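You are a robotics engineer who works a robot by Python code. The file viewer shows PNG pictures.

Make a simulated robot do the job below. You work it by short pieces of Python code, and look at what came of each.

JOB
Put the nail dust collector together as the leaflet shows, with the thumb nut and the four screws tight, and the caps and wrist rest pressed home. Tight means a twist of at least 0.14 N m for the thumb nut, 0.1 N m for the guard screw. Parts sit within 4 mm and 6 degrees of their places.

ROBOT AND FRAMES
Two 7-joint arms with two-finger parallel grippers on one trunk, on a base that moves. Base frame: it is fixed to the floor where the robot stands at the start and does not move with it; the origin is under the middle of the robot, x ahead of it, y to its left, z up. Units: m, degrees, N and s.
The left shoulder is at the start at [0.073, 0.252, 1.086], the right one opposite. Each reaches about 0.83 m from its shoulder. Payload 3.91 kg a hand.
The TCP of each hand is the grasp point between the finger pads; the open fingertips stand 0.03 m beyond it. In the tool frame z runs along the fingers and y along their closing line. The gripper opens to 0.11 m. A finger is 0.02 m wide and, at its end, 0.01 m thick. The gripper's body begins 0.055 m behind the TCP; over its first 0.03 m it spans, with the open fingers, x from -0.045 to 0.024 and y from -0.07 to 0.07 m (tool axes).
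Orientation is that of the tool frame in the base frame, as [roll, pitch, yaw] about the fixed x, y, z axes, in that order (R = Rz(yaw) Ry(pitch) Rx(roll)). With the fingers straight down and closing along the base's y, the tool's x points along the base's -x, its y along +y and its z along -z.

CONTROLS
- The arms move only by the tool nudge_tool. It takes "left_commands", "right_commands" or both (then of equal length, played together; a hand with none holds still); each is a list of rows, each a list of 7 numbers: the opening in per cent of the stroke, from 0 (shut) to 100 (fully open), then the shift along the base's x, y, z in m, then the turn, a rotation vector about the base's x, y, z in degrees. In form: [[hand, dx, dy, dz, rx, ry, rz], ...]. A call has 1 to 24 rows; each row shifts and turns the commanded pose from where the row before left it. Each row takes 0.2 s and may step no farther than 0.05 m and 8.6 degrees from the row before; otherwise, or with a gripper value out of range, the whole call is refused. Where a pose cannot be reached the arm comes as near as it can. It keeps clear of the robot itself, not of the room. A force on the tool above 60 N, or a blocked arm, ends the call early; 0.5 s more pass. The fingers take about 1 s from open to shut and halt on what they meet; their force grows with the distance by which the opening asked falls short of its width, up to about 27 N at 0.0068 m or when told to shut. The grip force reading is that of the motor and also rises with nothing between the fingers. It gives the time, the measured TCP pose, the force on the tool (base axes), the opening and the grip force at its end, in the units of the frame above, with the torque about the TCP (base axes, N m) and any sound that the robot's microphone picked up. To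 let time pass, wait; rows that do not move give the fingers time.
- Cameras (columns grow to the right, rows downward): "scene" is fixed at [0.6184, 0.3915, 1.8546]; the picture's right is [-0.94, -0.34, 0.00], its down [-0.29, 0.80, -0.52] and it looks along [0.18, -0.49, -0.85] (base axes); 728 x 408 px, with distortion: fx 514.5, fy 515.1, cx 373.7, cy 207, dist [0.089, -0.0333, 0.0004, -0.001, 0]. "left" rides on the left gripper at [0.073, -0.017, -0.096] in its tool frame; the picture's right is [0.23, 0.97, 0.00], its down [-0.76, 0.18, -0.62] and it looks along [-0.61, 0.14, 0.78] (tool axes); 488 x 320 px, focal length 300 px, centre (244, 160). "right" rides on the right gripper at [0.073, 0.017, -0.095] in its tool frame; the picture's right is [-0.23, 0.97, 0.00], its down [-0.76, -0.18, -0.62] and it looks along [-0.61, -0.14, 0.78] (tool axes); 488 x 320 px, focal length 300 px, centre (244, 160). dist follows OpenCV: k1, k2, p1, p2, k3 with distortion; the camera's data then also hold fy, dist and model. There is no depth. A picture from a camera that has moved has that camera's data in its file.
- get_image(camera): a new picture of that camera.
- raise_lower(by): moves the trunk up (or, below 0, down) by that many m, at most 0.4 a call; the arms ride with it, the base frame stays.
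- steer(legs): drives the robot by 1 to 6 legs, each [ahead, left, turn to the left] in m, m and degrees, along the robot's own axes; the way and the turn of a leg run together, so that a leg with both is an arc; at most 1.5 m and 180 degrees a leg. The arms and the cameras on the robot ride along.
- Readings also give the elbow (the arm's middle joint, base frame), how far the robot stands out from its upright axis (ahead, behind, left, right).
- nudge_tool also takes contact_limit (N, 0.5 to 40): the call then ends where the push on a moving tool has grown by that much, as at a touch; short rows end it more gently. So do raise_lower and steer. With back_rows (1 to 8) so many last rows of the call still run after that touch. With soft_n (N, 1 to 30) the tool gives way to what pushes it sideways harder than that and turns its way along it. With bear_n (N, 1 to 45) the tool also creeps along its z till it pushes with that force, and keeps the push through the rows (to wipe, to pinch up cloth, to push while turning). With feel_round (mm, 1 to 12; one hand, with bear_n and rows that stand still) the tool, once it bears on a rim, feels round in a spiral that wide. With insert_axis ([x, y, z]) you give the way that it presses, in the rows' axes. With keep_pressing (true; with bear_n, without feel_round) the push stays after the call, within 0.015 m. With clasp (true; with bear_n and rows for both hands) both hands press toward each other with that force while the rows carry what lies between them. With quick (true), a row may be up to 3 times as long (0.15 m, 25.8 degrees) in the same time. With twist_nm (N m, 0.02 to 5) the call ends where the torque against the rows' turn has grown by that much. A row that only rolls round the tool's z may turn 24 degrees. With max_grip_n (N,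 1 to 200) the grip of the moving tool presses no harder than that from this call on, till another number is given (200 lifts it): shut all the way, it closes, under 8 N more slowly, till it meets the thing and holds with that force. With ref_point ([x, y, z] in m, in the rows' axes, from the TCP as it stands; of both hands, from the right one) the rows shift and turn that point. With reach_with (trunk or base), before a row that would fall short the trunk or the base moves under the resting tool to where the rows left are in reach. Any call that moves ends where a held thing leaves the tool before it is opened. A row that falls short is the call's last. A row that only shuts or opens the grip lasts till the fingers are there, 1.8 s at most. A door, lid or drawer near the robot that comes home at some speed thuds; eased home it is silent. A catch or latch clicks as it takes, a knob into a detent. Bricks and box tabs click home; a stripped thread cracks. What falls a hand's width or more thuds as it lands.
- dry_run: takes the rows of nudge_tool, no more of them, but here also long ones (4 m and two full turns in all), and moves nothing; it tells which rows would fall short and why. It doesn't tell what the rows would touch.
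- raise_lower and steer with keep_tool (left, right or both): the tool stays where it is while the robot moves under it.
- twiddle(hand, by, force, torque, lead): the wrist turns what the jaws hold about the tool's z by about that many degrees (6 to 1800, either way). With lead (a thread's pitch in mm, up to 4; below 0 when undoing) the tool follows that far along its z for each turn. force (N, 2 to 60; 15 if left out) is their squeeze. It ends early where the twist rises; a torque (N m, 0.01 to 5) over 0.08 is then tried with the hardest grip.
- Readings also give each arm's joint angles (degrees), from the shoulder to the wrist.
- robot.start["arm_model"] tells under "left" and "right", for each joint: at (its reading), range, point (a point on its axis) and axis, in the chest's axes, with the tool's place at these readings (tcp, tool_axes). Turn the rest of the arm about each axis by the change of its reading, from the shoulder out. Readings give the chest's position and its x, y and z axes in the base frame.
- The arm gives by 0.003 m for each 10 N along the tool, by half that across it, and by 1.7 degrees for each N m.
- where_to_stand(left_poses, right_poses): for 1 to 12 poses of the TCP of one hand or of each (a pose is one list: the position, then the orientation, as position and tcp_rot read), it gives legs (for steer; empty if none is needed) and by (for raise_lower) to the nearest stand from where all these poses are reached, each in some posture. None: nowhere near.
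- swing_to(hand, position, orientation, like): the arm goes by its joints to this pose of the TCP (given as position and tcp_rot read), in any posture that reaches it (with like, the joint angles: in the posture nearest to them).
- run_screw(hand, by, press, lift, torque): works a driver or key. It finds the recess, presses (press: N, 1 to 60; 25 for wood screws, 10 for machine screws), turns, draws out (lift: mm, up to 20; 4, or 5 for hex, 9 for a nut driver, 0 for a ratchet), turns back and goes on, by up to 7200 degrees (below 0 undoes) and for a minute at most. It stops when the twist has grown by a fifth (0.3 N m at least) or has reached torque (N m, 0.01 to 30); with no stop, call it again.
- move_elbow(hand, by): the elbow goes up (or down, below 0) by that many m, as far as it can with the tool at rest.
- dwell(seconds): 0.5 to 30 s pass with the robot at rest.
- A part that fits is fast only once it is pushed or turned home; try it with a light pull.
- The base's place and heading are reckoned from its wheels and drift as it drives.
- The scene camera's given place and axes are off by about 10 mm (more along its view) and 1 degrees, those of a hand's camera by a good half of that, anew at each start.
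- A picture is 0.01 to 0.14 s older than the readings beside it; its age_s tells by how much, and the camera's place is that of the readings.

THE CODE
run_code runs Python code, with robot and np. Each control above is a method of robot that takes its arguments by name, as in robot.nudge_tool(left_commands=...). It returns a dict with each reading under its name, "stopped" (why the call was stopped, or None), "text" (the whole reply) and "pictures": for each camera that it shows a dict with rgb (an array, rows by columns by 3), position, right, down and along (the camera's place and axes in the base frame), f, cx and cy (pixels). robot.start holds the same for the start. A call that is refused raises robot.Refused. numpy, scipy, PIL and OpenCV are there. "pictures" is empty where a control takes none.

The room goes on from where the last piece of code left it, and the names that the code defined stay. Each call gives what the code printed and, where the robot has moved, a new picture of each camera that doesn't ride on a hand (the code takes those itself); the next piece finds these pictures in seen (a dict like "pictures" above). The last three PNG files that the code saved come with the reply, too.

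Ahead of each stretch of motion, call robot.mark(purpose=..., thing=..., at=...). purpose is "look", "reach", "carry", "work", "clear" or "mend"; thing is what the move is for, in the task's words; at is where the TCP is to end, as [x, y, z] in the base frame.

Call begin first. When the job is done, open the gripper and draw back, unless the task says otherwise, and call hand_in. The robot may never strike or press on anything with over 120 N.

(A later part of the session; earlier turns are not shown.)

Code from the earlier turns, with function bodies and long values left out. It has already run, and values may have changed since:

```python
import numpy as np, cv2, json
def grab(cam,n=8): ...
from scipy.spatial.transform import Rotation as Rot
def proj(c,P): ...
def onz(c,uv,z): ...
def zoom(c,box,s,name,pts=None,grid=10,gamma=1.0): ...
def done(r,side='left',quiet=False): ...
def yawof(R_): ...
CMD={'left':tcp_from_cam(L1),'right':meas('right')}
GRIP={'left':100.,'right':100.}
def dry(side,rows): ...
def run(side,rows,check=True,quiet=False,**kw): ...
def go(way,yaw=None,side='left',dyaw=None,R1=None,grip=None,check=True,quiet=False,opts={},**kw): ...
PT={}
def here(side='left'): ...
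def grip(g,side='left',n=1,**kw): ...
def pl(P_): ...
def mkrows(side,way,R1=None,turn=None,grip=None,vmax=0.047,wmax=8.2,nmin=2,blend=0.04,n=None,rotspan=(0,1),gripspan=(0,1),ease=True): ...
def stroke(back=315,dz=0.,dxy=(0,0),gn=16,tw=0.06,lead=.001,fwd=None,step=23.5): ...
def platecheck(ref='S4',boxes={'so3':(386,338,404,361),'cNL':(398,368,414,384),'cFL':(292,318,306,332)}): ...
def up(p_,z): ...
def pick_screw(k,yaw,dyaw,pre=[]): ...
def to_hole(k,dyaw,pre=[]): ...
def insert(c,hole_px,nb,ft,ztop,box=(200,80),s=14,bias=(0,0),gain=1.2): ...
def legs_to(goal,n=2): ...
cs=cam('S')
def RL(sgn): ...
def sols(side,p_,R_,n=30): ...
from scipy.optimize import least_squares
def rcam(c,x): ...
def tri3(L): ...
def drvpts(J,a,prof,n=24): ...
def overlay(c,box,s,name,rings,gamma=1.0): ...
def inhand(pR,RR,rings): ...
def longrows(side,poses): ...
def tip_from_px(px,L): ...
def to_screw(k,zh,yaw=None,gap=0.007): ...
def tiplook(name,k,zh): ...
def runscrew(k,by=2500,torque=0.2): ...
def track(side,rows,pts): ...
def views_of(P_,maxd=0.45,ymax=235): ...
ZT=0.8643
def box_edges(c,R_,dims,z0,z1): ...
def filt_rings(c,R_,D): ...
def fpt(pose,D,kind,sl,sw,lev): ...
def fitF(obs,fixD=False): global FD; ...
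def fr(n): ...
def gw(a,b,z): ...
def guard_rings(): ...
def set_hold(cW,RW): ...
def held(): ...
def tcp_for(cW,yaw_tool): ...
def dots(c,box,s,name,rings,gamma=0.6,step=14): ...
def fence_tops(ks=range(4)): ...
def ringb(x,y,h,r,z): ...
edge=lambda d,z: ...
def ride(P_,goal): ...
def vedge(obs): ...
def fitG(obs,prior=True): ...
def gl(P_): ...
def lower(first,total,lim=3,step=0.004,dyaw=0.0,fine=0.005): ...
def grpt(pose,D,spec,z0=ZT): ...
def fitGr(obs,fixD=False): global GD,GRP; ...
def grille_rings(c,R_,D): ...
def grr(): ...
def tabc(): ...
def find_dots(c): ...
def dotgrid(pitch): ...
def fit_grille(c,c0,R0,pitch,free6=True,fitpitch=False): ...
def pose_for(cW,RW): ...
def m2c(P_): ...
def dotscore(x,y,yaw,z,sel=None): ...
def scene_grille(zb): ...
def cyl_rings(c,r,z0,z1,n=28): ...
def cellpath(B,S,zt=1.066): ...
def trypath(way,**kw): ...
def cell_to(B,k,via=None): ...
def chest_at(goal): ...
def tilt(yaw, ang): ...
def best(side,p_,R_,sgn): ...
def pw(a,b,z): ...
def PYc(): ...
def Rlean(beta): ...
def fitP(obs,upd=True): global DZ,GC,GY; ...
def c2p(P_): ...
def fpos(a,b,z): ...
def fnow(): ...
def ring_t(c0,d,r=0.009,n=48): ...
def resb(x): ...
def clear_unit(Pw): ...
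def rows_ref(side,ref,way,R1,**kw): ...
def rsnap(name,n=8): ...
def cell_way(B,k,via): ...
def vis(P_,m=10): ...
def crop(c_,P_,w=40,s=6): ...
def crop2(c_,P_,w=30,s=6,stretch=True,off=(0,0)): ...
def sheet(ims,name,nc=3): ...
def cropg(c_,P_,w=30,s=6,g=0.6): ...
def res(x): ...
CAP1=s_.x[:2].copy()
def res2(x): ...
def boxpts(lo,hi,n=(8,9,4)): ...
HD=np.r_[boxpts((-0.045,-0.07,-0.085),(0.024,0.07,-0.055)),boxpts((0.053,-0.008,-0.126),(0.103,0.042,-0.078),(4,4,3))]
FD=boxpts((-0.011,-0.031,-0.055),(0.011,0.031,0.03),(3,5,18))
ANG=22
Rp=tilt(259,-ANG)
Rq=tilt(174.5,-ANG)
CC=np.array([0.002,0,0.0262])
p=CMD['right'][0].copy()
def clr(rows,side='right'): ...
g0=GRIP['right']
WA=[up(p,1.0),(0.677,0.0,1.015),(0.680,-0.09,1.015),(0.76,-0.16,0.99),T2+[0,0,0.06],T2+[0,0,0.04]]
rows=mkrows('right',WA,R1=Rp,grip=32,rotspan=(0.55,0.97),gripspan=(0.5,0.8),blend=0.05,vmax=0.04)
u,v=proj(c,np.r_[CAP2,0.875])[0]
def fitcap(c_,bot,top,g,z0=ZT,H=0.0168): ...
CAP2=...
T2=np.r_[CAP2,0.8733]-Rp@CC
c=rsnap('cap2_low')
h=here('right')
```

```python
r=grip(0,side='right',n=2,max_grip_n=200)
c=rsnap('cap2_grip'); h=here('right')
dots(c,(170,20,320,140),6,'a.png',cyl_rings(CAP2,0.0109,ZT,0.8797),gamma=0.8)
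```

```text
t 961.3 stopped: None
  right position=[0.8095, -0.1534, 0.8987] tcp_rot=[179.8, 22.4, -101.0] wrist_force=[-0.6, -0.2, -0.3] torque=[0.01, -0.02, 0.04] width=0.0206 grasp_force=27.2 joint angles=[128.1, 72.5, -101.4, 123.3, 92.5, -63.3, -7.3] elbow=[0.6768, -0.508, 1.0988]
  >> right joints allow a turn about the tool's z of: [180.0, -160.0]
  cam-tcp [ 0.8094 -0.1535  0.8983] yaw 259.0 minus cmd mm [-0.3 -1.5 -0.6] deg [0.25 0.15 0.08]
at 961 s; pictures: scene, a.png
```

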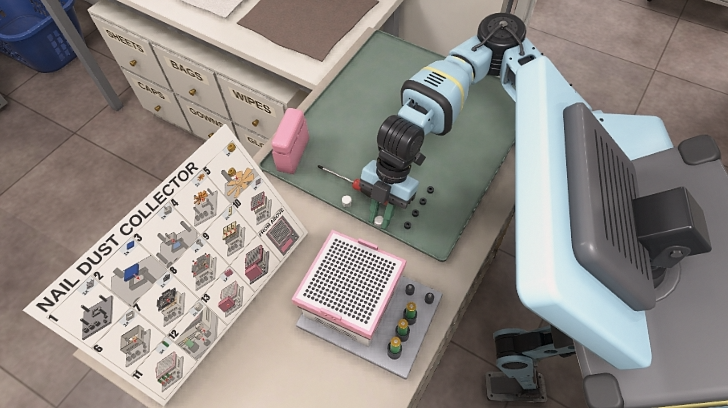

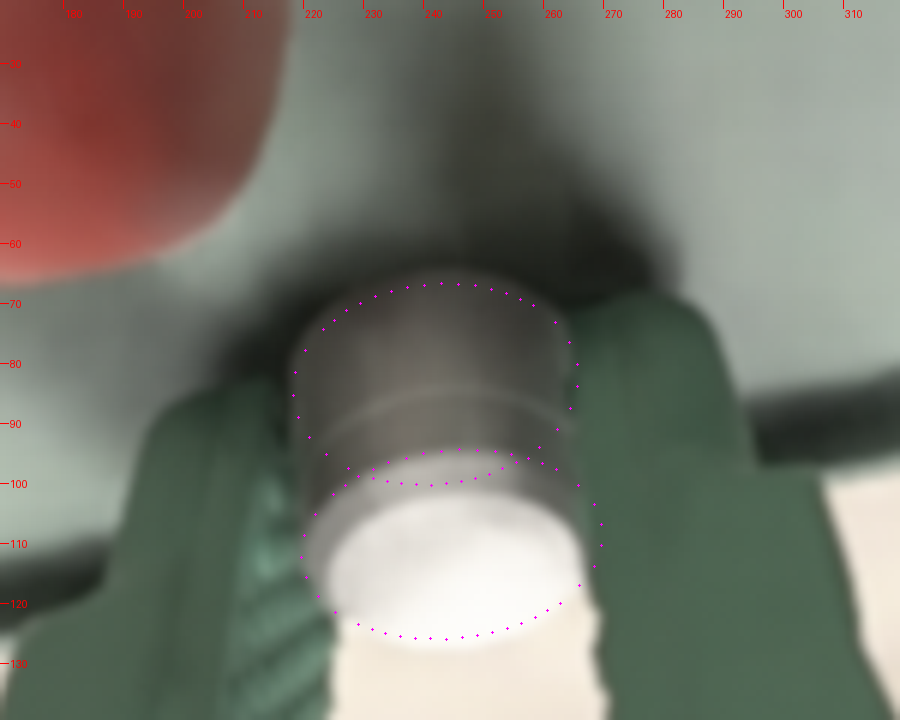

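```python
cg=fitcap(c,[(217.5,82),(224,70.5),(243,64.2),(258,67.5),(265,75)],[(219,113),(228,99.5),(246,94.2),(260,97.5),(244,127.5)],CAP2)
KB=h[1].T@(np.r_[cg,ZT]-h[0]); KA=h[1].T@np.array([0,0,1.0]); print('cap bottom in tool',KB,'axis',KA)
KB[1]=0.0
print('cap axis at Rq',Rq@KA)
Pn=m2c(PT['pin2']); print(Pn)
Rq=tilt(174.5,-22.3)
def tcp_for(b,R_): return np.array(b)-R_@KB
H2=tcp_for(np.r_[Pn[:2],0.899+0.013],Rq); print(H2)
p=CMD['right'][0].copy()
WB=[p+[0,0,0.05],(0.775,-0.165,0.965),(0.70,-0.12,0.965),H2+[-0.004,-0.03,0.022],H2+[0,0,0.012],H2]
rows=mkrows('right',WB,R1=Rq,rotspan=(0.1,0.62),blend=0.03,vmax=0.035); print(len(rows),dry('right',rows),clr(rows))
tr=track('right',rows,[(0,0,0)])
pp,RR=CMD['right']
for i,w in enumerate(rows):
    pp=pp+np.array(w[1:4]); RR=Rot.from_rotvec(np.radians(w[4:])).as_matrix()@RR
    if i%3==0: print(i,pp.round(3),round(yawof(RR)),'cap axis',(RR@KA).round(2),best('right',pp,RR,-1)[:1])
```

```text
[ 0.8109 -0.1448  0.0112  0.    ] [-0.1  0.  -0.   0.1 -0.  -0.1  0.1  0.3 -0.3  0.1  0. ]
cap bottom in tool [0.0047 0.0001 0.0348] axis [-0.3781  0.0034 -0.9258]
cap axis at Rq [0.004 0.003 1.   ]
[ 0.6997 -0.013   0.8994]
[ 0.691  -0.0121  0.946 ]
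24 right hand would fall short: row 11, 12 (row 11: joint 4 at its end (1 is at the shoulder); short by 0.015 m and 8.0 degrees; another posture of the arm reaches the last pose; with reach_with the robot looks for a place from which the rows are in reach) [0.087, 0.087, 0.088, 0.085, 0.084, 0.085, 0.084, 0.079, 0.073, 0.067, 0.061, 0.055, 0.049, 0.045, 0.037, 0.023, 0.01, 0.002, 0.004, 0.004, 0.006, 0.008, 0.009, 0.01]
0 [ 0.81  -0.152  0.902] 259 cap axis [-0.  0.  1.] [([81, 67, -44, 123, 85, -83, -7], [0.67, -0.49, 1.0], 21)]
3 [ 0.807 -0.153  0.938] 253 cap axis [-0.  0.  1.] [([118, 73, -81, 125, 92, -74, 1], [0.67, -0.51, 1.08], 19)]
6 [ 0.778 -0.16   0.962] 229 cap axis [-0.  0.  1.] [([81, 64, -32, 135, 80, -98, 32], [0.68, -0.49, 1.0], 9)]
9 [ 0.74  -0.144  0.965] 205 cap axis [-0.  0.  1.] []
12 [ 0.707 -0.119  0.965] 182 cap axis [-0.  0.  1.] []
15 [ 0.693 -0.08   0.967] 175 cap axis [-0.  0.  1.] [([121, 40, -77, 141, 83, -112, 125], [0.77, -0.34, 1.09], 3)]
18 [ 0.688 -0.038  0.966] 175 cap axis [-0.  0.  1.] [([133, 32, -89, 135, 85, -102, 129], [0.77, -0.3, 1.15], 9)]
21 [ 0.691 -0.012  0.95 ] 175 cap axis [-0.  0.  1.] [([167, 17, -125, 131, 96, -64, 130], [0.69, -0.25, 1.31], 3)]
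at 961 s; pictures: scene
```

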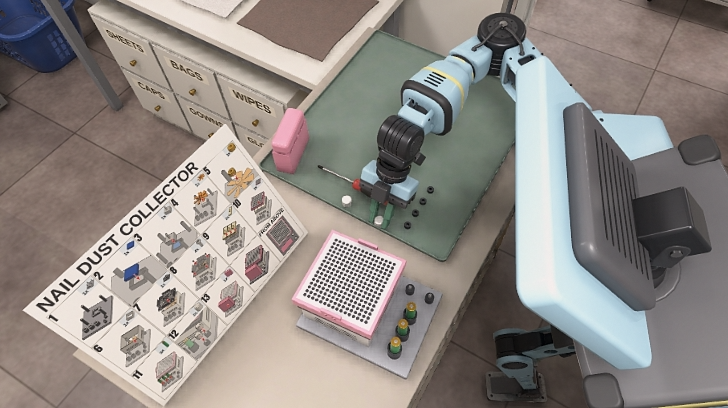

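```python
CD=np.array([KB+np.array([0.011*np.cos(t),0.011*np.sin(t),0])@np.array([[0.9258,0,-0.3781],[0,1,0],[0,0,1]])+KA*z for t in np.linspace(0,6.28,12) for z in (0,0.017)])
FD=boxpts((-0.010,-0.026,-0.055),(0.010,0.026,0.03),(3,5,18))
def clr(rows,side='right',extra=None):
    pts=np.r_[HD,FD] if extra is None else np.r_[HD,FD,extra]
    tr=track(side,rows,pts); return [round(float(clear_unit(t.reshape(-1,3))),3) for t in tr]
def margins(rows,step=3):
    pp,RR=CMD['right']
    for i,w in enumerate(rows):
        pp=pp+np.array(w[1:4]); RR=Rot.from_rotvec(np.radians(w[4:])).as_matrix()@RR
        if i%step==0 or i==len(rows)-1: print(i,pp.round(3),round(yawof(RR)),best('right',pp,RR,-1)[:1])
WB=[p+[0,0.0,0.06],(0.80,-0.12,1.04),(0.755,-0.045,1.06),H2+[-0.014,0,0.105],H2+[-0.012,0,0.035],H2+[-0.002,0,0.012],H2]
rows=mkrows('right',WB,R1=Rq,rotspan=(0.1,0.66),blend=0.035,vmax=0.04); print(len(rows),dry('right',rows),clr(rows,extra=CD)); margins(rows,2)
```

```text
22 every row is in reach [0.087, 0.087, 0.09, 0.086, 0.078, 0.068, 0.06, 0.054, 0.05, 0.043, 0.043, 0.042, 0.041, 0.039, 0.031, 0.021, 0.017, 0.015, 0.009, 0.008, 0.01, 0.011]
0 [ 0.81  -0.152  0.903] 259 [([70, 59, -28, 123, 81, -93, -9], [0.67, -0.48, 0.96], 21)]
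2 [ 0.81  -0.151  0.939] 259 [([78, 61, -32, 123, 86, -94, -6], [0.68, -0.48, 0.98], 21)]
4 [ 0.807 -0.143  0.982] 243 [([99, 65, -50, 126, 88, -90, 16], [0.69, -0.48, 1.04], 18)]
6 [ 0.801 -0.125  1.022] 227 [([165, 62, -118, 126, 99, -70, 37], [0.68, -0.48, 1.2], 5)]
8 [ 0.784 -0.094  1.047] 210 [([129, 54, -71, 127, 89, -98, 63], [0.73, -0.42, 1.12], 17)]
10 [ 0.761 -0.058  1.056] 194 [([149, 45, -93, 125, 94, -92, 88], [0.73, -0.38, 1.21], 19)]
12 [ 0.725 -0.032  1.057] 178 [([164, 33, -106, 125, 103, -85, 110], [0.71, -0.33, 1.28], 6)]
14 [ 0.687 -0.016  1.045] 175 [([149, 29, -90, 127, 99, -99, 124], [0.74, -0.29, 1.23], 16)]
16 [ 0.679 -0.012  1.003] 175 [([167, 22, -114, 130, 103, -75, 126], [0.69, -0.27, 1.3], 3)]
18 [ 0.686 -0.012  0.964] 175 [([137, 27, -94, 131, 86, -98, 130], [0.76, -0.27, 1.17], 13)]
20 [ 0.691 -0.012  0.947] 175 [([150, 25, -110, 131, 89, -82, 131], [0.74, -0.27, 1.23], 13)]
21 [ 0.691 -0.012  0.946] 175 [([133, 28, -94, 131, 82, -99, 130], [0.77, -0.27, 1.15], 13)]
at 961 s; pictures: scene
```

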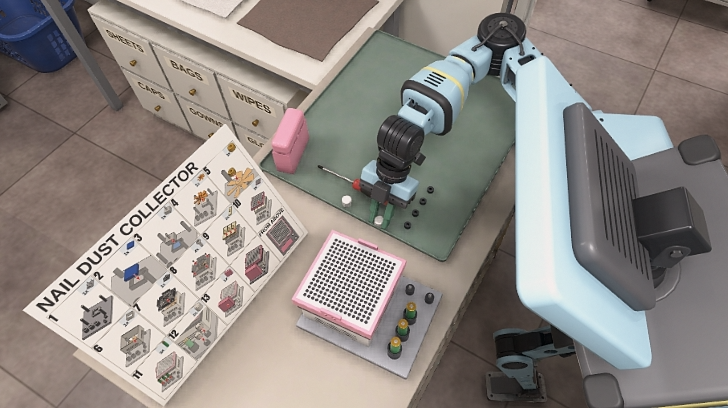

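```python
WB=[p+[0,0.0,0.06],(0.80,-0.12,1.04),(0.755,-0.045,1.06),H2+[-0.018,0,0.108],H2+[-0.016,0,0.025],H2+[-0.003,0,0.005],H2]
rows=mkrows('right',WB,R1=Rq,rotspan=(0.1,0.64),blend=0.035,vmax=0.034); print(clr(rows,extra=CD))
robot.mark(purpose='carry',thing='first cap to the inner pin',at=[float(x) for x in H2])
r=run('right',rows)
c=rsnap('pin2_hov'); h=here('right'); kb=h[0]+h[1]@KB; print(kb,Pn,h[1]@KA)
dots(c,(180,0,310,140),7,'a.png',cyl_rings(kb,0.0111,kb[2],kb[2]+0.0168)+cyl_rings(Pn,0.0087,0.872,0.8884)+cyl_rings(Pn,0.0018,0.899,0.899)[:1],gamma=0.7)
```

```text
[0.087, 0.087, 0.09, 0.086, 0.079, 0.069, 0.061, 0.055, 0.051, 0.045, 0.043, 0.043, 0.043, 0.042, 0.039, 0.032, 0.024, 0.021, 0.019, 0.014, 0.01, 0.01, 0.011]
t 966.4 stopped: None
  right position=[0.6887, -0.0129, 0.9457] tcp_rot=[179.9, 22.5, 174.8] wrist_force=[0.6, 0.1, -0.7] torque=[0.02, 0.02, 0.01] width=0.0206 grasp_force=27.2 joint angles=[145.7, 25.3, -106.5, 131.8, 86.2, -85.9, 131.5] elbow=[0.7526, -0.2685, 1.2119]
  >> right joints allow a turn about the tool's z of: [40.0, -300.0]
  cam-tcp [ 0.6896 -0.0125  0.9453] yaw 174.8 minus cmd mm [-1.4 -0.4 -0.8] deg [ 0.14 -0.23  0.34]
[ 0.6985 -0.0133  0.9113] [ 0.6997 -0.013   0.8994] [-0.0052  0.0011  1.    ]
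at 966 s; pictures: scene, a.png
```

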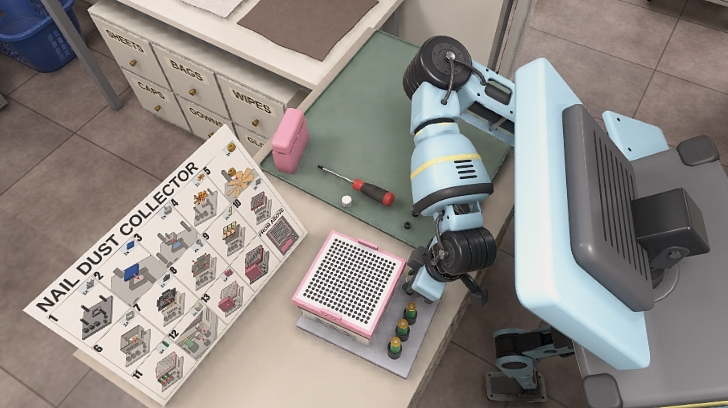

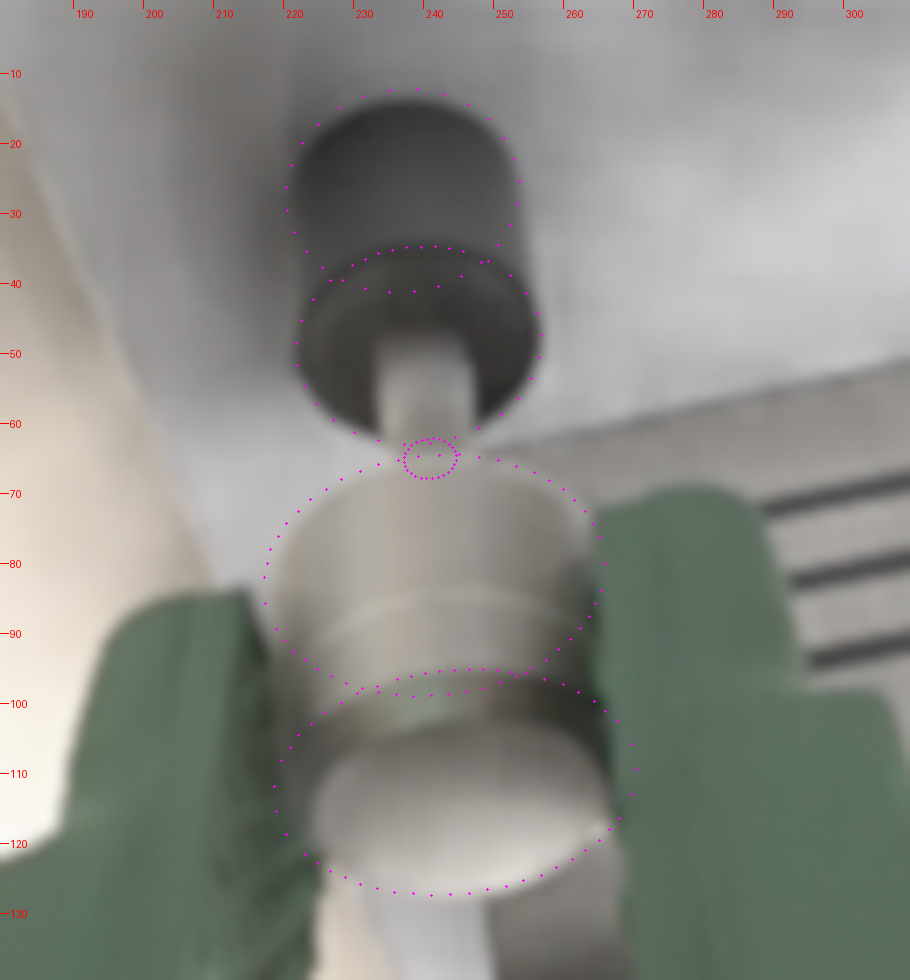

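```python
Pn2=np.array([0.6999,-0.0132,0.899])
p=CMD['right'][0].copy()
tg=p+[0.0006,0,0]; 
robot.mark(purpose='carry',thing='first cap onto the inner pin',at=[float(x) for x in up(tg,p[2]-0.023)])
r=go([up(tg,p[2]-0.004),up(tg,p[2]-0.0095)],side='right',vmax=0.004,blend=0.002)
h=here('right'); kb=h[0]+h[1]@KB; print(kb,(kb-Pn2)*1000)
```

```text
t 967.5 stopped: None
  right position=[0.6902, -0.0135, 0.9365] tcp_rot=[180.0, 22.6, 174.9] wrist_force=[0.3, 0.8, 0.5] torque=[0.01, 0.01, 0.01] width=0.0206 grasp_force=27.0 joint angles=[144.7, 25.1, -107.3, 131.9, 84.7, -85.6, 132.0] elbow=[0.7555, -0.2691, 1.2037]
  >> right joints allow a turn about the tool's z of: [40.0, -300.0]
  cam-tcp [ 0.6914 -0.0126  0.9365] yaw 174.9 minus cmd mm [-0.2 -0.5 -0. ] deg [ 0.06 -0.27  0.39]
[ 0.7003 -0.0134  0.9025] [ 0.4235 -0.1562  3.5317]
at 968 s; pictures: scene
```

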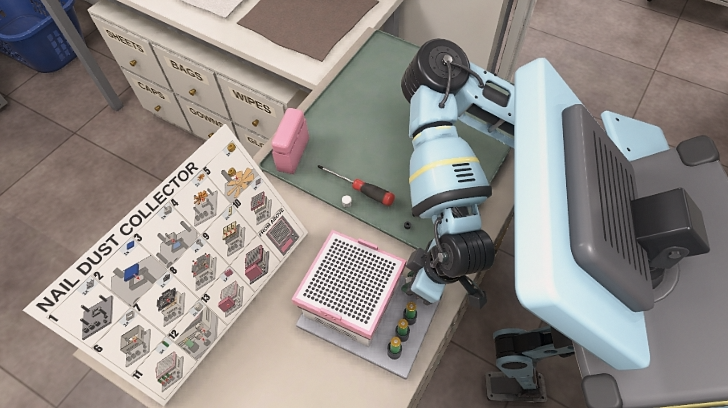

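```python
p=CMD['right'][0].copy()
r=go([p+[0,0,-0.0145]],side='right',vmax=0.0025,ease=False,opts=dict(contact_limit=4))
h=here('right'); kb=h[0]+h[1]@KB; print(kb,(kb-Pn2)*1000)
c=rsnap('pin2_touch')
dots(c,(180,0,310,140),7,'a.png',cyl_rings(kb,0.0111,kb[2],kb[2]+0.0168)+cyl_rings(Pn2,0.0087,0.872,0.8884),gamma=0.7)
```

```text
t 969.3 stopped: stopped in row 6 (right hand): the force on the tool changed by as much as was asked; the commanded pose now lies on the row's line, as far along as the tool got
  right position=[0.6897, -0.0131, 0.9255] tcp_rot=[179.7, 22.3, 174.9] wrist_force=[-2.3, 1.0, 0.8] torque=[0.03, 0.07, 0.04] width=0.0206 grasp_force=27.0 joint angles=[143.8, 24.7, -108.9, 132.1, 83.0, -84.4, 132.8] elbow=[0.7544, -0.2651, 1.2018]
  >> right joints allow a turn about the tool's z of: [40.0, -300.0] | stopped in row 6 (right hand): the force on the tool changed by as much as was asked; the commanded pose now lies on the row's line, as far along as the tool got
  cam-tcp [ 0.6897 -0.0128  0.9254] yaw 174.9 minus cmd mm [-1.8 -0.7  3.4] deg [ 0.28 -0.07  0.52]
[ 0.6986 -0.0134  0.8914] [-1.3456 -0.2324 -7.6062]
at 969 s; pictures: scene, a.png
```

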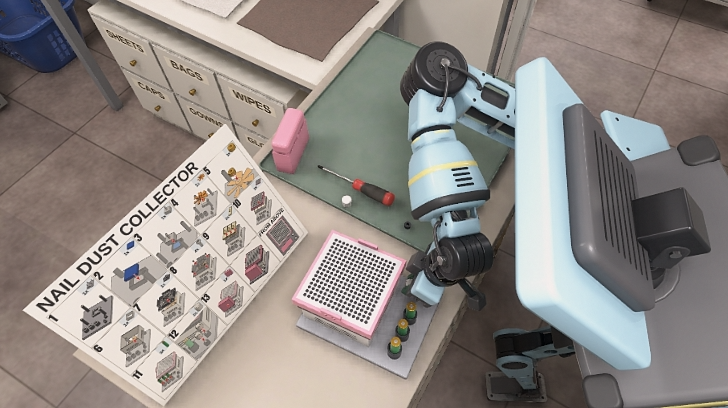

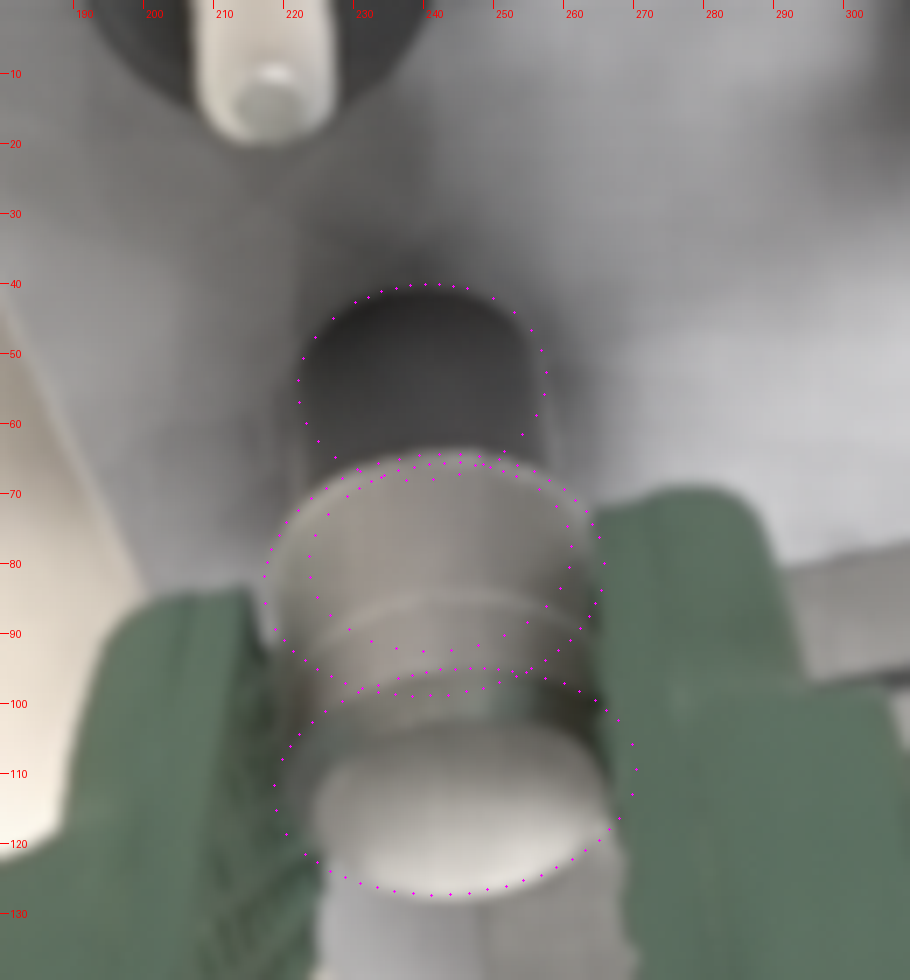

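```python
robot.mark(purpose='work',thing='press the first cap home',at=[float(x) for x in CMD['right'][0]+[0,0,-0.003]])
r=run('right',[[0.0,0,0,0,0,0,0]]*8,check=False,bear_n=20,insert_axis=[0,0,-1])
print({k:v for k,v in r.items() if k not in ('text','pictures') and not k.startswith('left')})
h=here('right'); kb=h[0]+h[1]@KB; print(kb,(kb-Pn2)*1000)
c=rsnap('pin2_press')
dots(c,(180,0,310,140),7,'a.png',cyl_rings(kb,0.0111,kb[2],kb[2]+0.0168)+cyl_rings(Pn2,0.0087,0.872,0.8884)[:1],gamma=0.7)
```

```text
t 971.1 stopped: None
  right position=[0.6894, -0.0126, 0.9245] tcp_rot=[179.5, 22.8, 174.4] wrist_force=[-2.1, -1.3, 17.1] torque=[-0.05, -0.09, -0.01] width=0.0206 grasp_force=26.6 joint angles=[143.5, 24.4, -108.9, 132.1, 82.4, -84.7, 133.8] elbow=[0.759, -0.2623, 1.2004]
  >> right joints allow a turn about the tool's z of: [40.0, -300.0] | heard: snap
  cam-tcp [ 0.6895 -0.012   0.9249] yaw 174.4 minus cmd mm [-0.2  0.8 -0.5] deg [ 0.13 -0.48 -0.42]
{'stopped': None, 'time_s': 971.1, 'right_position': [0.6894, -0.0126, 0.9245], 'right_tcp_rot': [179.5, 22.8, 174.4], 'right_wrist_force': [-2.1, -1.3, 17.1], 'right_mean force': [-2.34, -0.6, 17.22], 'right_torque': [-0.05, -0.09, -0.01], 'right_width': 0.0206, 'right_grasp_force': 26.6, 'right_joint angles': [143.5, 24.4, -108.9, 132.1, 82.4, -84.7, 133.8], 'right_elbow': [0.759, -0.2623, 1.2004], "right joints allow a turn about the tool's z of": [40.0, -300.0], 'trunk travel left (down, up)': [-0.35, 0.164], 'robot x, y, heading': [0.2768, -0.0615, 21.8], 'stands out': [0.442, 0.307, 0.59, 0.433], 'chest position': [0.3301, -0.0417, 1.0976], 'chest axes': [[0.799, 0.3205, -0.5089], [-0.3724, 0.9281, -0.0002], [0.4722, 0.1897, 0.8608]], 'heard': 'snap'}
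[ 0.6987 -0.0126  0.891 ] [-1.2388  0.603  -8.0063]
at 971 s; pictures: scene, a.png
```

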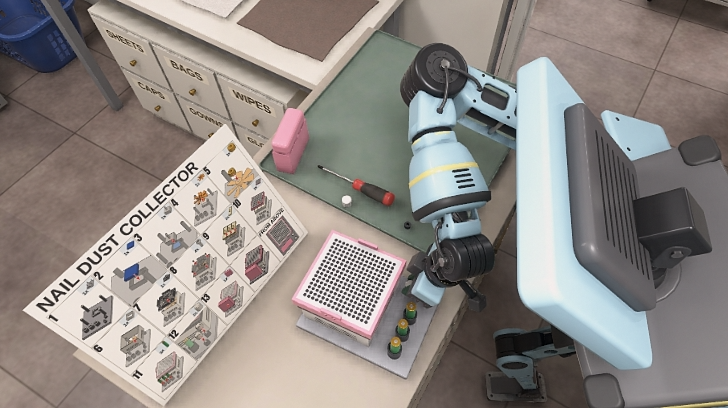

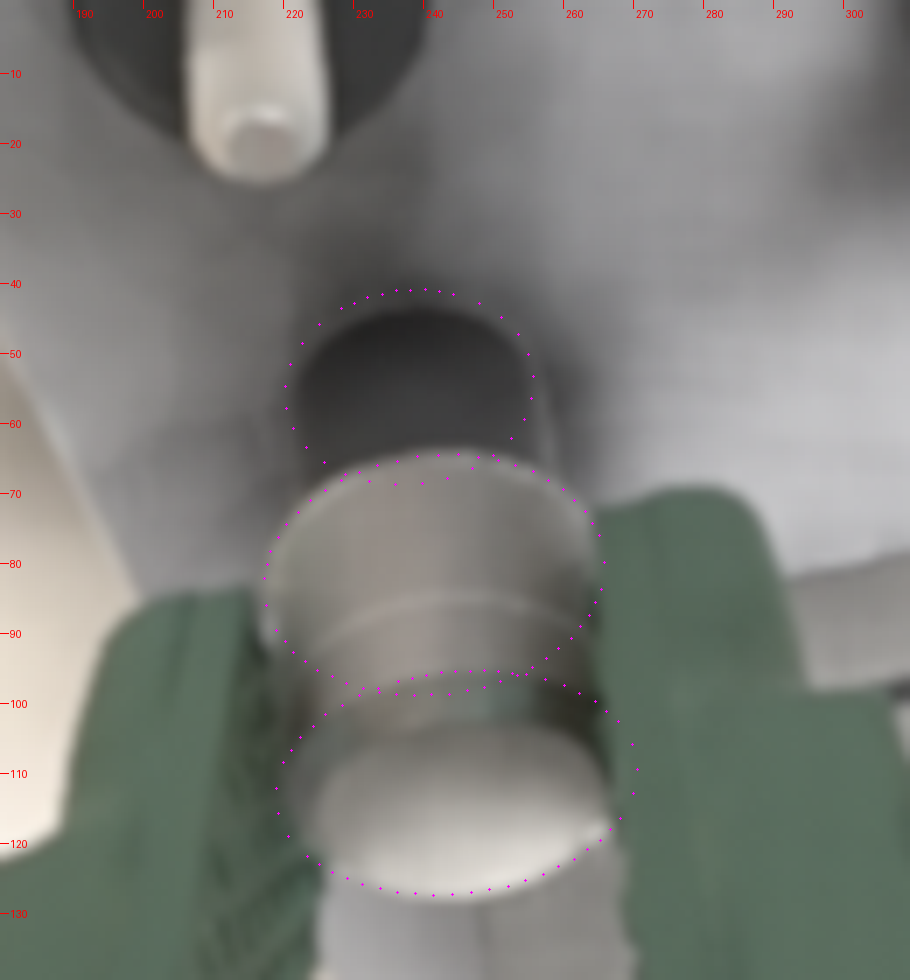

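```python
g=robot.get_image(camera='right'); print(g['text'][:900])
```

```text
taken
at 971 s; pictures: none, as the robot has not moved
```

```python
robot.mark(purpose='work',thing='light pull on the first cap',at=[float(x) for x in CMD['right'][0]+[0,0,0.001]])
r=run('right',[[0.0,0,0,0,0,0,0]]*6,check=False,bear_n=3,insert_axis=[0,0,1])
print(r.get('right_mean force'),r.get('heard'))
h=here('right'); kb=h[0]+h[1]@KB; print(kb,(kb-Pn2)*1000)
c=rsnap('pin2_pull')
dots(c,(180,0,310,140),7,'a.png',cyl_rings(kb,0.0111,kb[2],kb[2]+0.0168)+cyl_rings(Pn2,0.0087,0.872,0.8884)[:1],gamma=0.7)
```

```text
t 972.8 stopped: None
  right position=[0.6907, -0.0137, 0.931] tcp_rot=[179.6, 22.2, 174.5] wrist_force=[-1.4, 2.4, -0.7] torque=[0.08, 0.08, 0.01] width=0.0206 grasp_force=26.4 joint angles=[144.1, 25.1, -107.9, 131.9, 84.0, -85.0, 132.6] elbow=[0.7564, -0.2702, 1.2043]
  >> right joints allow a turn about the tool's z of: [40.0, -300.0] | heard: pop
  cam-tcp [ 0.6906 -0.0127  0.9315] yaw 174.4 minus cmd mm [ 1.1 -0.7  6.6] deg [-0.05  0.64 -0.01]
[-2.5, 1.45, 1.07] pop
[ 0.6994 -0.0133  0.8975] [-0.521  -0.0805 -1.4978]
at 973 s; pictures: scene, a.png
```

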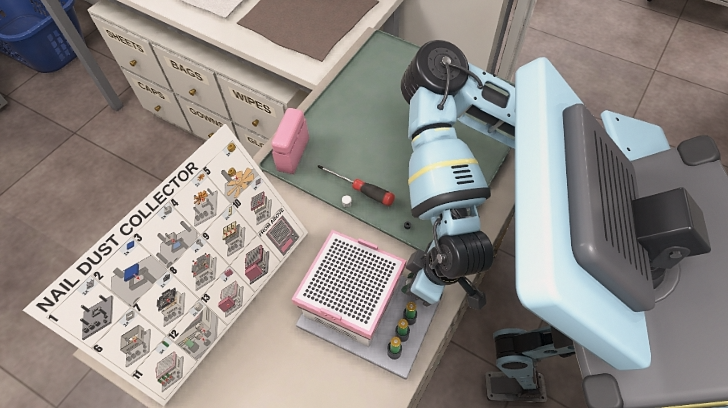

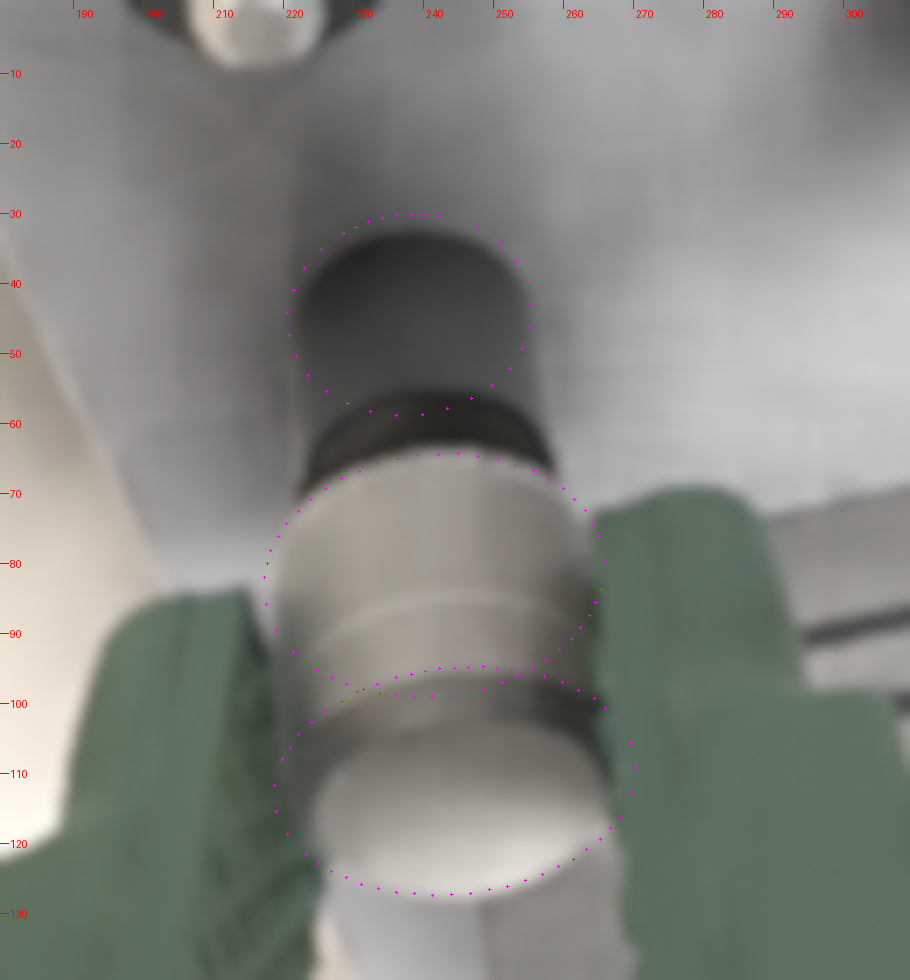

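```python
p=CMD['right'][0].copy()
robot.mark(purpose='mend',thing='first cap: lift clear and press home again',at=[float(p[0]-0.0008),float(p[1]),0.9245])
r=go([p+[-0.0006,0.0002,0.0075]],side='right',vmax=0.004)
h=here('right'); kb=h[0]+h[1]@KB; print((kb-Pn2)*1000)
p=CMD['right'][0].copy()
r=go([p+[0,0,-0.0165]],side='right',vmax=0.003,ease=False,opts=dict(contact_limit=5))
h=here('right'); kb=h[0]+h[1]@KB; print((kb-Pn2)*1000)
```

```text
t 973.9 stopped: None
  right position=[0.6911, -0.0116, 0.9387] tcp_rot=[179.8, 22.4, 174.4] wrist_force=[-0.2, -0.5, 0.6] torque=[0.03, -0.03, 0.0] width=0.0206 grasp_force=26.8 joint angles=[144.8, 25.1, -107.1, 131.6, 85.2, -85.6, 132.1] elbow=[0.7553, -0.2672, 1.2082]
  >> right joints allow a turn about the tool's z of: [40.0, -300.0]
  cam-tcp [ 0.6911 -0.0116  0.939 ] yaw 174.4 minus cmd mm [ 1.1  0.8 -0.1] deg [-0.14 -0.15 -0.11]
[0.0214 0.8398 5.9627]
t 975.8 stopped: stopped in row 6 (right hand): the force on the tool changed by as much as was asked; the commanded pose now lies on the row's line, as far along as the tool got
  right position=[0.6899, -0.0111, 0.9249] tcp_rot=[179.8, 22.4, 174.4] wrist_force=[0.3, 0.3, 0.7] torque=[0.0, 0.01, -0.04] width=0.0206 grasp_force=27.4 joint angles=[143.2, 24.6, -108.2, 131.9, 82.9, -85.2, 133.3] elbow=[0.7561, -0.2635, 1.1998]
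  >> right joints allow a turn about the tool's z of: [40.0, -300.0] | stopped in row 6 (right hand): the force on the tool changed by as much as was asked; the commanded pose now lies on the row's line, as far along as the tool got
  cam-tcp [ 0.6902 -0.0115  0.9254] yaw 174.4 minus cmd mm [0.2 0.9 2.9] deg [-0.14 -0.22 -0.05]
[-0.8218  0.9567 -7.5979]
at 976 s; pictures: scene
```

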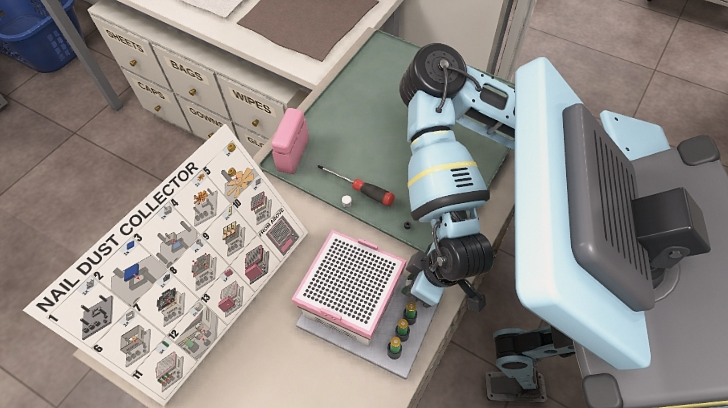

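```python
robot.mark(purpose='work',thing='press the first cap home',at=[float(x) for x in CMD['right'][0]+[0,0,-0.002]])
r=run('right',[[0.0,0,0,0,0,0,0]]*9,check=False,bear_n=25,insert_axis=[0,0,-1])
print(r.get('right_mean force'),r.get('heard'))
h=here('right'); kb=h[0]+h[1]@KB; print(kb,(kb-Pn2)*1000)
c=rsnap('pin2_press2')
r=done(robot.dwell(seconds=0.5),'right'); print(r.get('right_mean force'))
dots(c,(180,0,310,140),7,'a.png',cyl_rings(kb,0.0111,kb[2],kb[2]+0.0168)+cyl_rings(Pn2,0.0087,0.872,0.8884)[:1],gamma=0.7)
```

```text
t 977.8 stopped: None
  right position=[0.6898, -0.0114, 0.9243] tcp_rot=[179.4, 23.1, 174.2] wrist_force=[-1.4, -3.2, 24.6] torque=[-0.05, -0.13, -0.03] width=0.0206 grasp_force=27.3 joint angles=[142.8, 24.4, -108.4, 132.1, 82.0, -85.4, 133.9] elbow=[0.7578, -0.2612, 1.1963]
  >> right joints allow a turn about the tool's z of: [40.0, -300.0] | heard: snap
  cam-tcp [ 0.6894 -0.011   0.9245] yaw 174.3 minus cmd mm [-0.8  0.5 -0.9] deg [ 0.21 -0.62 -0.03]
[-1.83, -1.78, 21.06] snap
[ 0.6986 -0.0116  0.8906] [-1.2602  1.5936 -8.4468]
t 978.3 stopped: None
  right position=[0.6898, -0.0114, 0.9243] tcp_rot=[179.4, 23.1, 174.2] wrist_force=[-1.0, -1.7, 23.7] torque=[-0.06, -0.15, -0.01] width=0.0206 grasp_force=26.9 joint angles=[142.8, 24.5, -108.4, 132.2, 81.9, -85.4, 133.9] elbow=[0.7578, -0.2612, 1.1963]
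[-1.48, -2.01, 24.09]
at 978 s; pictures: scene, a.png
```

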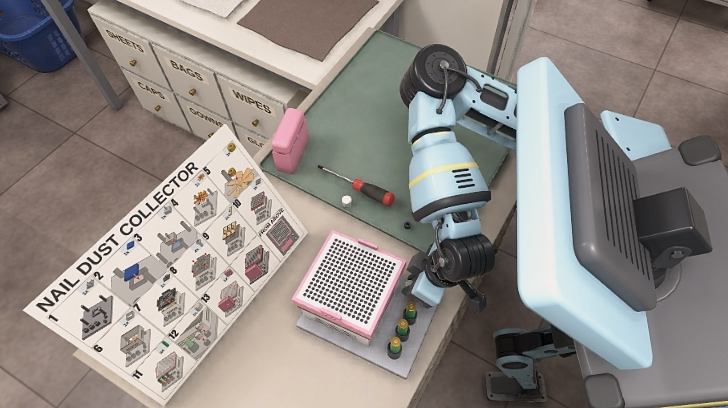

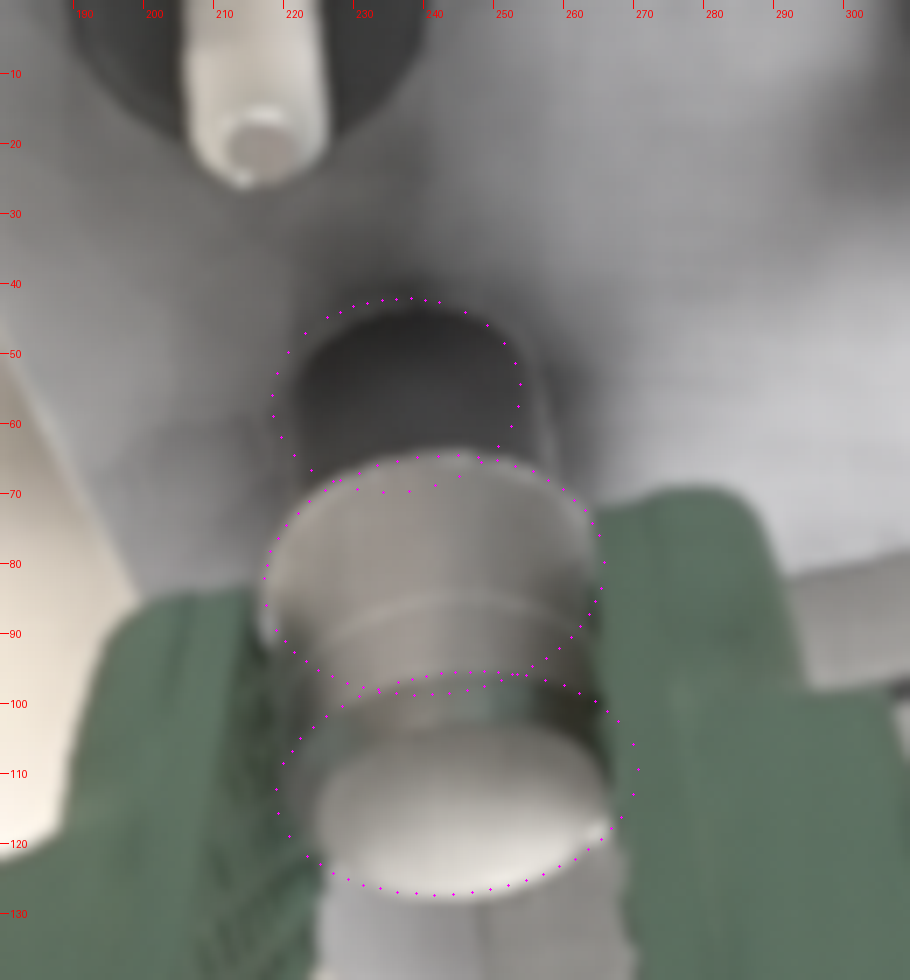

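```python
def fz(r): 
    m=r.get('right_mean force'); return np.array(m if m is not None else r['right_wrist_force'])
def stepz(dz,n=1,side='right',hold=2):
    rows=[[0.0,0,0,dz/n,0,0,0]]*n+[[0.0,0,0,0,0,0,0]]*hold
    r=robot.nudge_tool(right_commands=rows); done(r,'right',True); CMD['right']=here('right')
    print('dz %.1f'%(dz*1000),'F',fz(r),r['right_wrist_force'],'pos',r['right_position'],r.get('heard'),r['stopped']); return r
robot.mark(purpose='work',thing='ease off and pull lightly on the first cap',at=[float(x) for x in CMD['right'][0]+[0,0,0.001]])
r=stepz(0.001)
if fz(r)[2]>15: r=stepz(0.0035,2)
```

```text
dz 1.0 F [-1.24 -3.81 21.97] [-0.3, -4.0, 22.3] pos [0.6898, -0.0113, 0.9242] None None
dz 3.5 F [-1.47 -2.91 14.22] [-1.8, -3.2, 14.0] pos [0.6898, -0.0113, 0.9243] None None
at 980 s; pictures: scene
```

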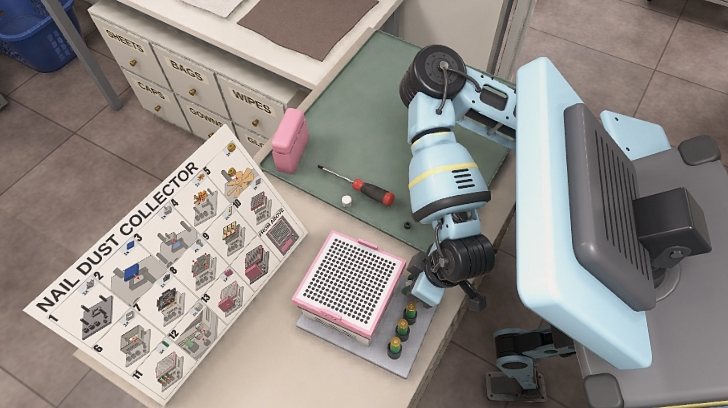

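```python
r=stepz(0.0045,2)
for i in range(4):
    f=fz(r)[2]
    if f<-1.8 or r.get('heard'): break
    r=stepz(min(0.002,max(0.0006,(f+2.3)/3300)))
c=rsnap('pin2_pull2'); h=here('right'); kb=h[0]+h[1]@KB
dots(c,(180,0,310,140),7,'a.png',cyl_rings(kb,0.0111,kb[2],kb[2]+0.0168)+cyl_rings(Pn2,0.0087,0.872,0.8884)[:1],gamma=0.7)
```

```text
dz 4.5 F [-2.43  0.47  3.88] [-2.8, 0.7, 3.3] pos [0.69, -0.0113, 0.9243] None None
dz 1.9 F [-3.22  1.17 -0.95] [-3.5, 0.9, -0.8] pos [0.6901, -0.0114, 0.9244] None None
dz 0.6 F [-3.25  1.37 -0.53] [-2.7, 1.4, -1.5] pos [0.6901, -0.0114, 0.9244] None None
dz 0.6 F [-2.99  1.72 -3.72] [-3.5, 1.5, -3.2] pos [0.6901, -0.0114, 0.9245] None None
at 983 s; pictures: scene, a.png
```

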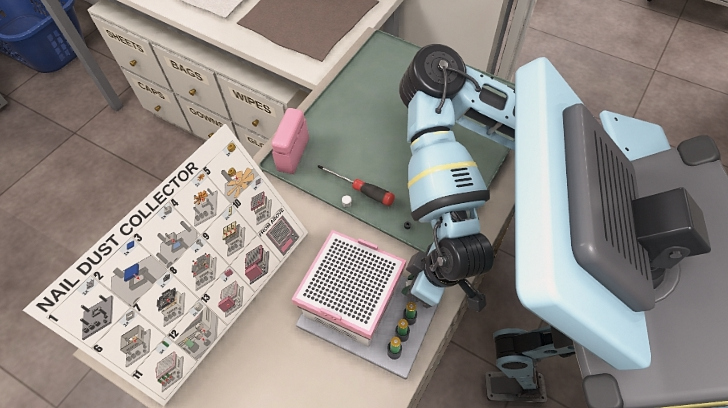

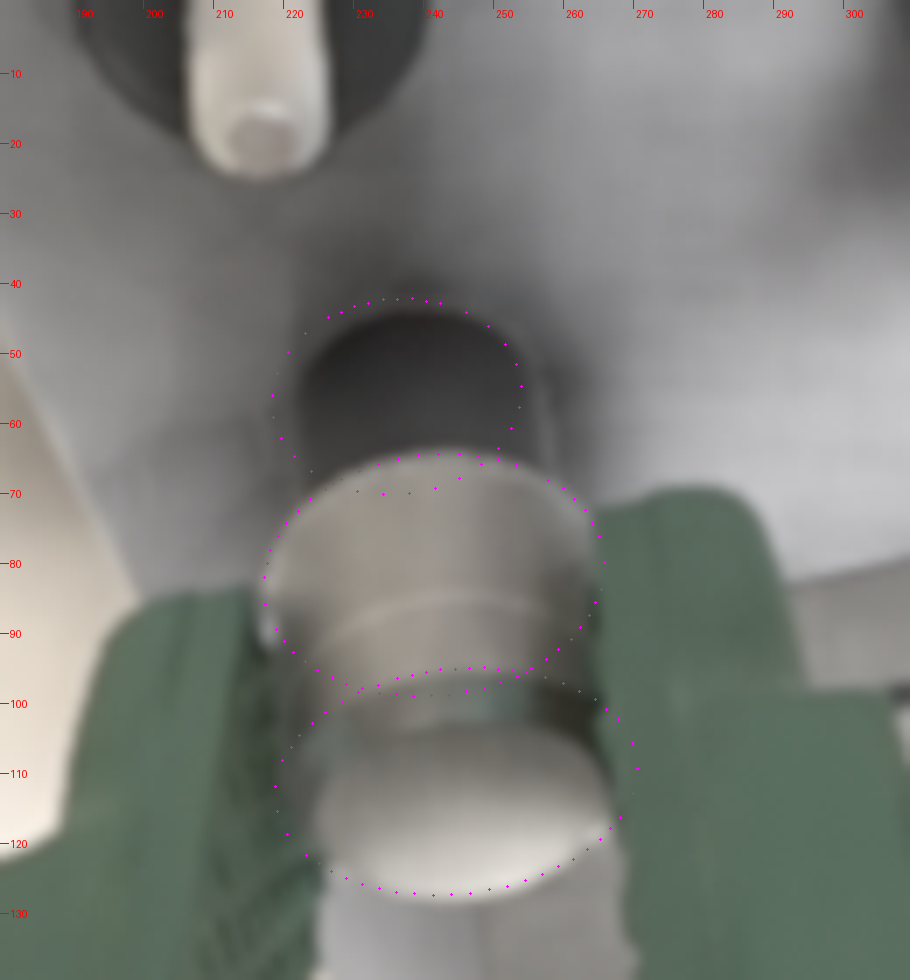

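```python
print('pin1 seen',onz(c,(216.5,19.3),0.899),m2c(PT['pin1']))
Rp1=tilt(252,-15); CC1=np.array([0.0012,0,0.0255])
print('lowest',(Rp1@(np.array([0.010,0,0.030])-CC1))[2])
T1=np.r_[CAP1,0.8733]-Rp1@CC1; print(T1)
p=CMD['right'][0].copy()
FD=boxpts((-0.010,-0.031,-0.055),(0.010,0.031,0.03),(3,5,18))
g0=GRIP['right']; GRIP['right']=30
WC=[p+[-0.004,0,0.02],p+[-0.018,0,0.06],p+[-0.016,-0.005,0.125],(0.76,-0.055,1.055),(0.85,-0.15,1.02),T1+[0,0,0.07],T1+[0,0,0.04]]
rows=mkrows('right',WC,R1=Rp1,grip=32,rotspan=(0.33,0.9),blend=0.035,vmax=0.038); print(len(rows),dry('right',rows),clr(rows)); margins(rows,3)
GRIP['right']=g0
```

```text
pin1 seen [ 0.6589 -0.0079  0.899 ] [ 0.6581 -0.0088  0.899 ]
lowest -0.006624273815202989
[ 0.8962 -0.1753  0.8982]
21 every row is in reach [0.014, 0.016, 0.018, 0.022, 0.026, 0.039, 0.04, 0.04, 0.04, 0.038, 0.039, 0.043, 0.053, 0.066, 0.08, 0.092, 0.102, 0.096, 0.092, 0.09, 0.089]
0 [ 0.689 -0.011  0.929] 175 [([137, 27, -101, 132, 82, -92, 132], [0.77, -0.27, 1.17], 12)]
3 [ 0.674 -0.012  0.993] 175 [([134, 26, -84, 132, 89, -106, 131], [0.77, -0.27, 1.16], 9)]
6 [ 0.703 -0.029  1.051] 175 [([150, 32, -91, 127, 99, -98, 120], [0.74, -0.31, 1.23], 17)]
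9 [ 0.769 -0.066  1.05 ] 199 [([139, 46, -82, 124, 92, -98, 81], [0.74, -0.38, 1.16], 17)]
12 [ 0.82  -0.119  1.031] 222 [([124, 58, -69, 120, 90, -97, 41], [0.73, -0.44, 1.1], 18)]
15 [ 0.871 -0.162  0.996] 245 [([114, 63, -64, 109, 92, -94, 3], [0.71, -0.46, 1.08], 21)]
18 [ 0.896 -0.175  0.946] 252 [([153, 61, -124, 103, 107, -67, -15], [0.7, -0.47, 1.17], 17)]
20 [ 0.896 -0.175  0.938] 252 [([142, 64, -110, 104, 102, -72, -13], [0.7, -0.47, 1.13], 28)]
at 983 s; pictures: scene
```

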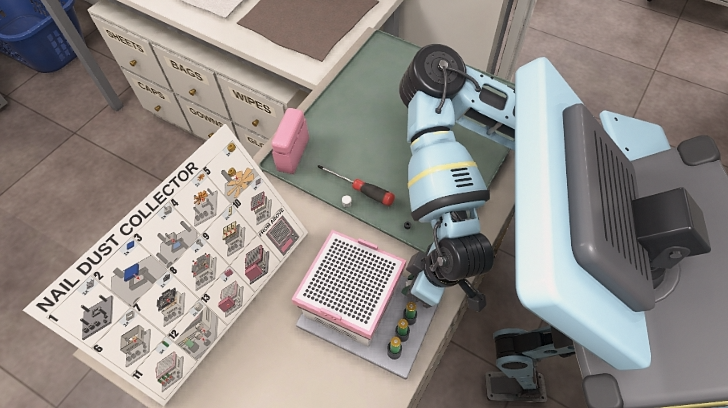

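```python
robot.mark(purpose='clear',thing='first cap',at=[float(x) for x in WC[1]])
grip(30,side='right',n=2)
CMD['right']=here('right')
robot.mark(purpose='reach',thing='second cap',at=[float(x) for x in T1])
r=go(WC,side='right',R1=Rp1,grip=32,rotspan=(0.33,0.9),blend=0.035,vmax=0.038)
c=rsnap('cap1_hov')
u,v=proj(c,np.r_[CAP1,0.875])[0]
dots(c,(int(u-60),0,int(u+60),100),8,'a.png',cyl_rings(CAP1,0.0111,ZT,0.8811),gamma=0.9)
SC2=dict(cs); SC2['rgb']=grab('scene',8)['rgb']
zoom(SC2,(375,270,455,370),9,'b.png',grid=10,gamma=0.7)
```

```text
t 984.1 stopped: None
  right position=[0.69, -0.0114, 0.9245] tcp_rot=[179.3, 22.5, 174.5] wrist_force=[-0.3, 0.4, -0.5] torque=[0.0, 0.01, 0.01] width=0.0335 grasp_force=0.1 joint angles=[142.7, 24.8, -108.0, 132.2, 82.3, -85.4, 133.5] elbow=[0.7592, -0.2623, 1.1947]
  >> right joints allow a turn about the tool's z of: [40.0, -300.0]
  cam-tcp [ 0.69   -0.0111  0.9244] yaw 174.5 minus cmd mm [-0.1 -0.   0.1] deg [ 0.17 -0.12  0.02]
t 988.6 stopped: None
  right position=[0.8967, -0.1773, 0.9396] tcp_rot=[-179.7, 15.0, -108.2] wrist_force=[-0.8, -0.5, -0.7] torque=[0.04, -0.01, -0.02] width=0.0344 grasp_force=0.0 joint angles=[131.0, 65.2, -97.6, 103.9, 97.5, -76.0, -11.8] elbow=[0.6996, -0.4743, 1.1142]
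  >> right joints allow a turn about the tool's z of: [180.0, -160.0]
  cam-tcp [ 0.8965 -0.1772  0.9402] yaw 251.8 minus cmd mm [ 0.3 -1.8  1.9] deg [-0.09 -0.27 -0.28]
at 989 s; pictures: scene, a.png, b.png
```

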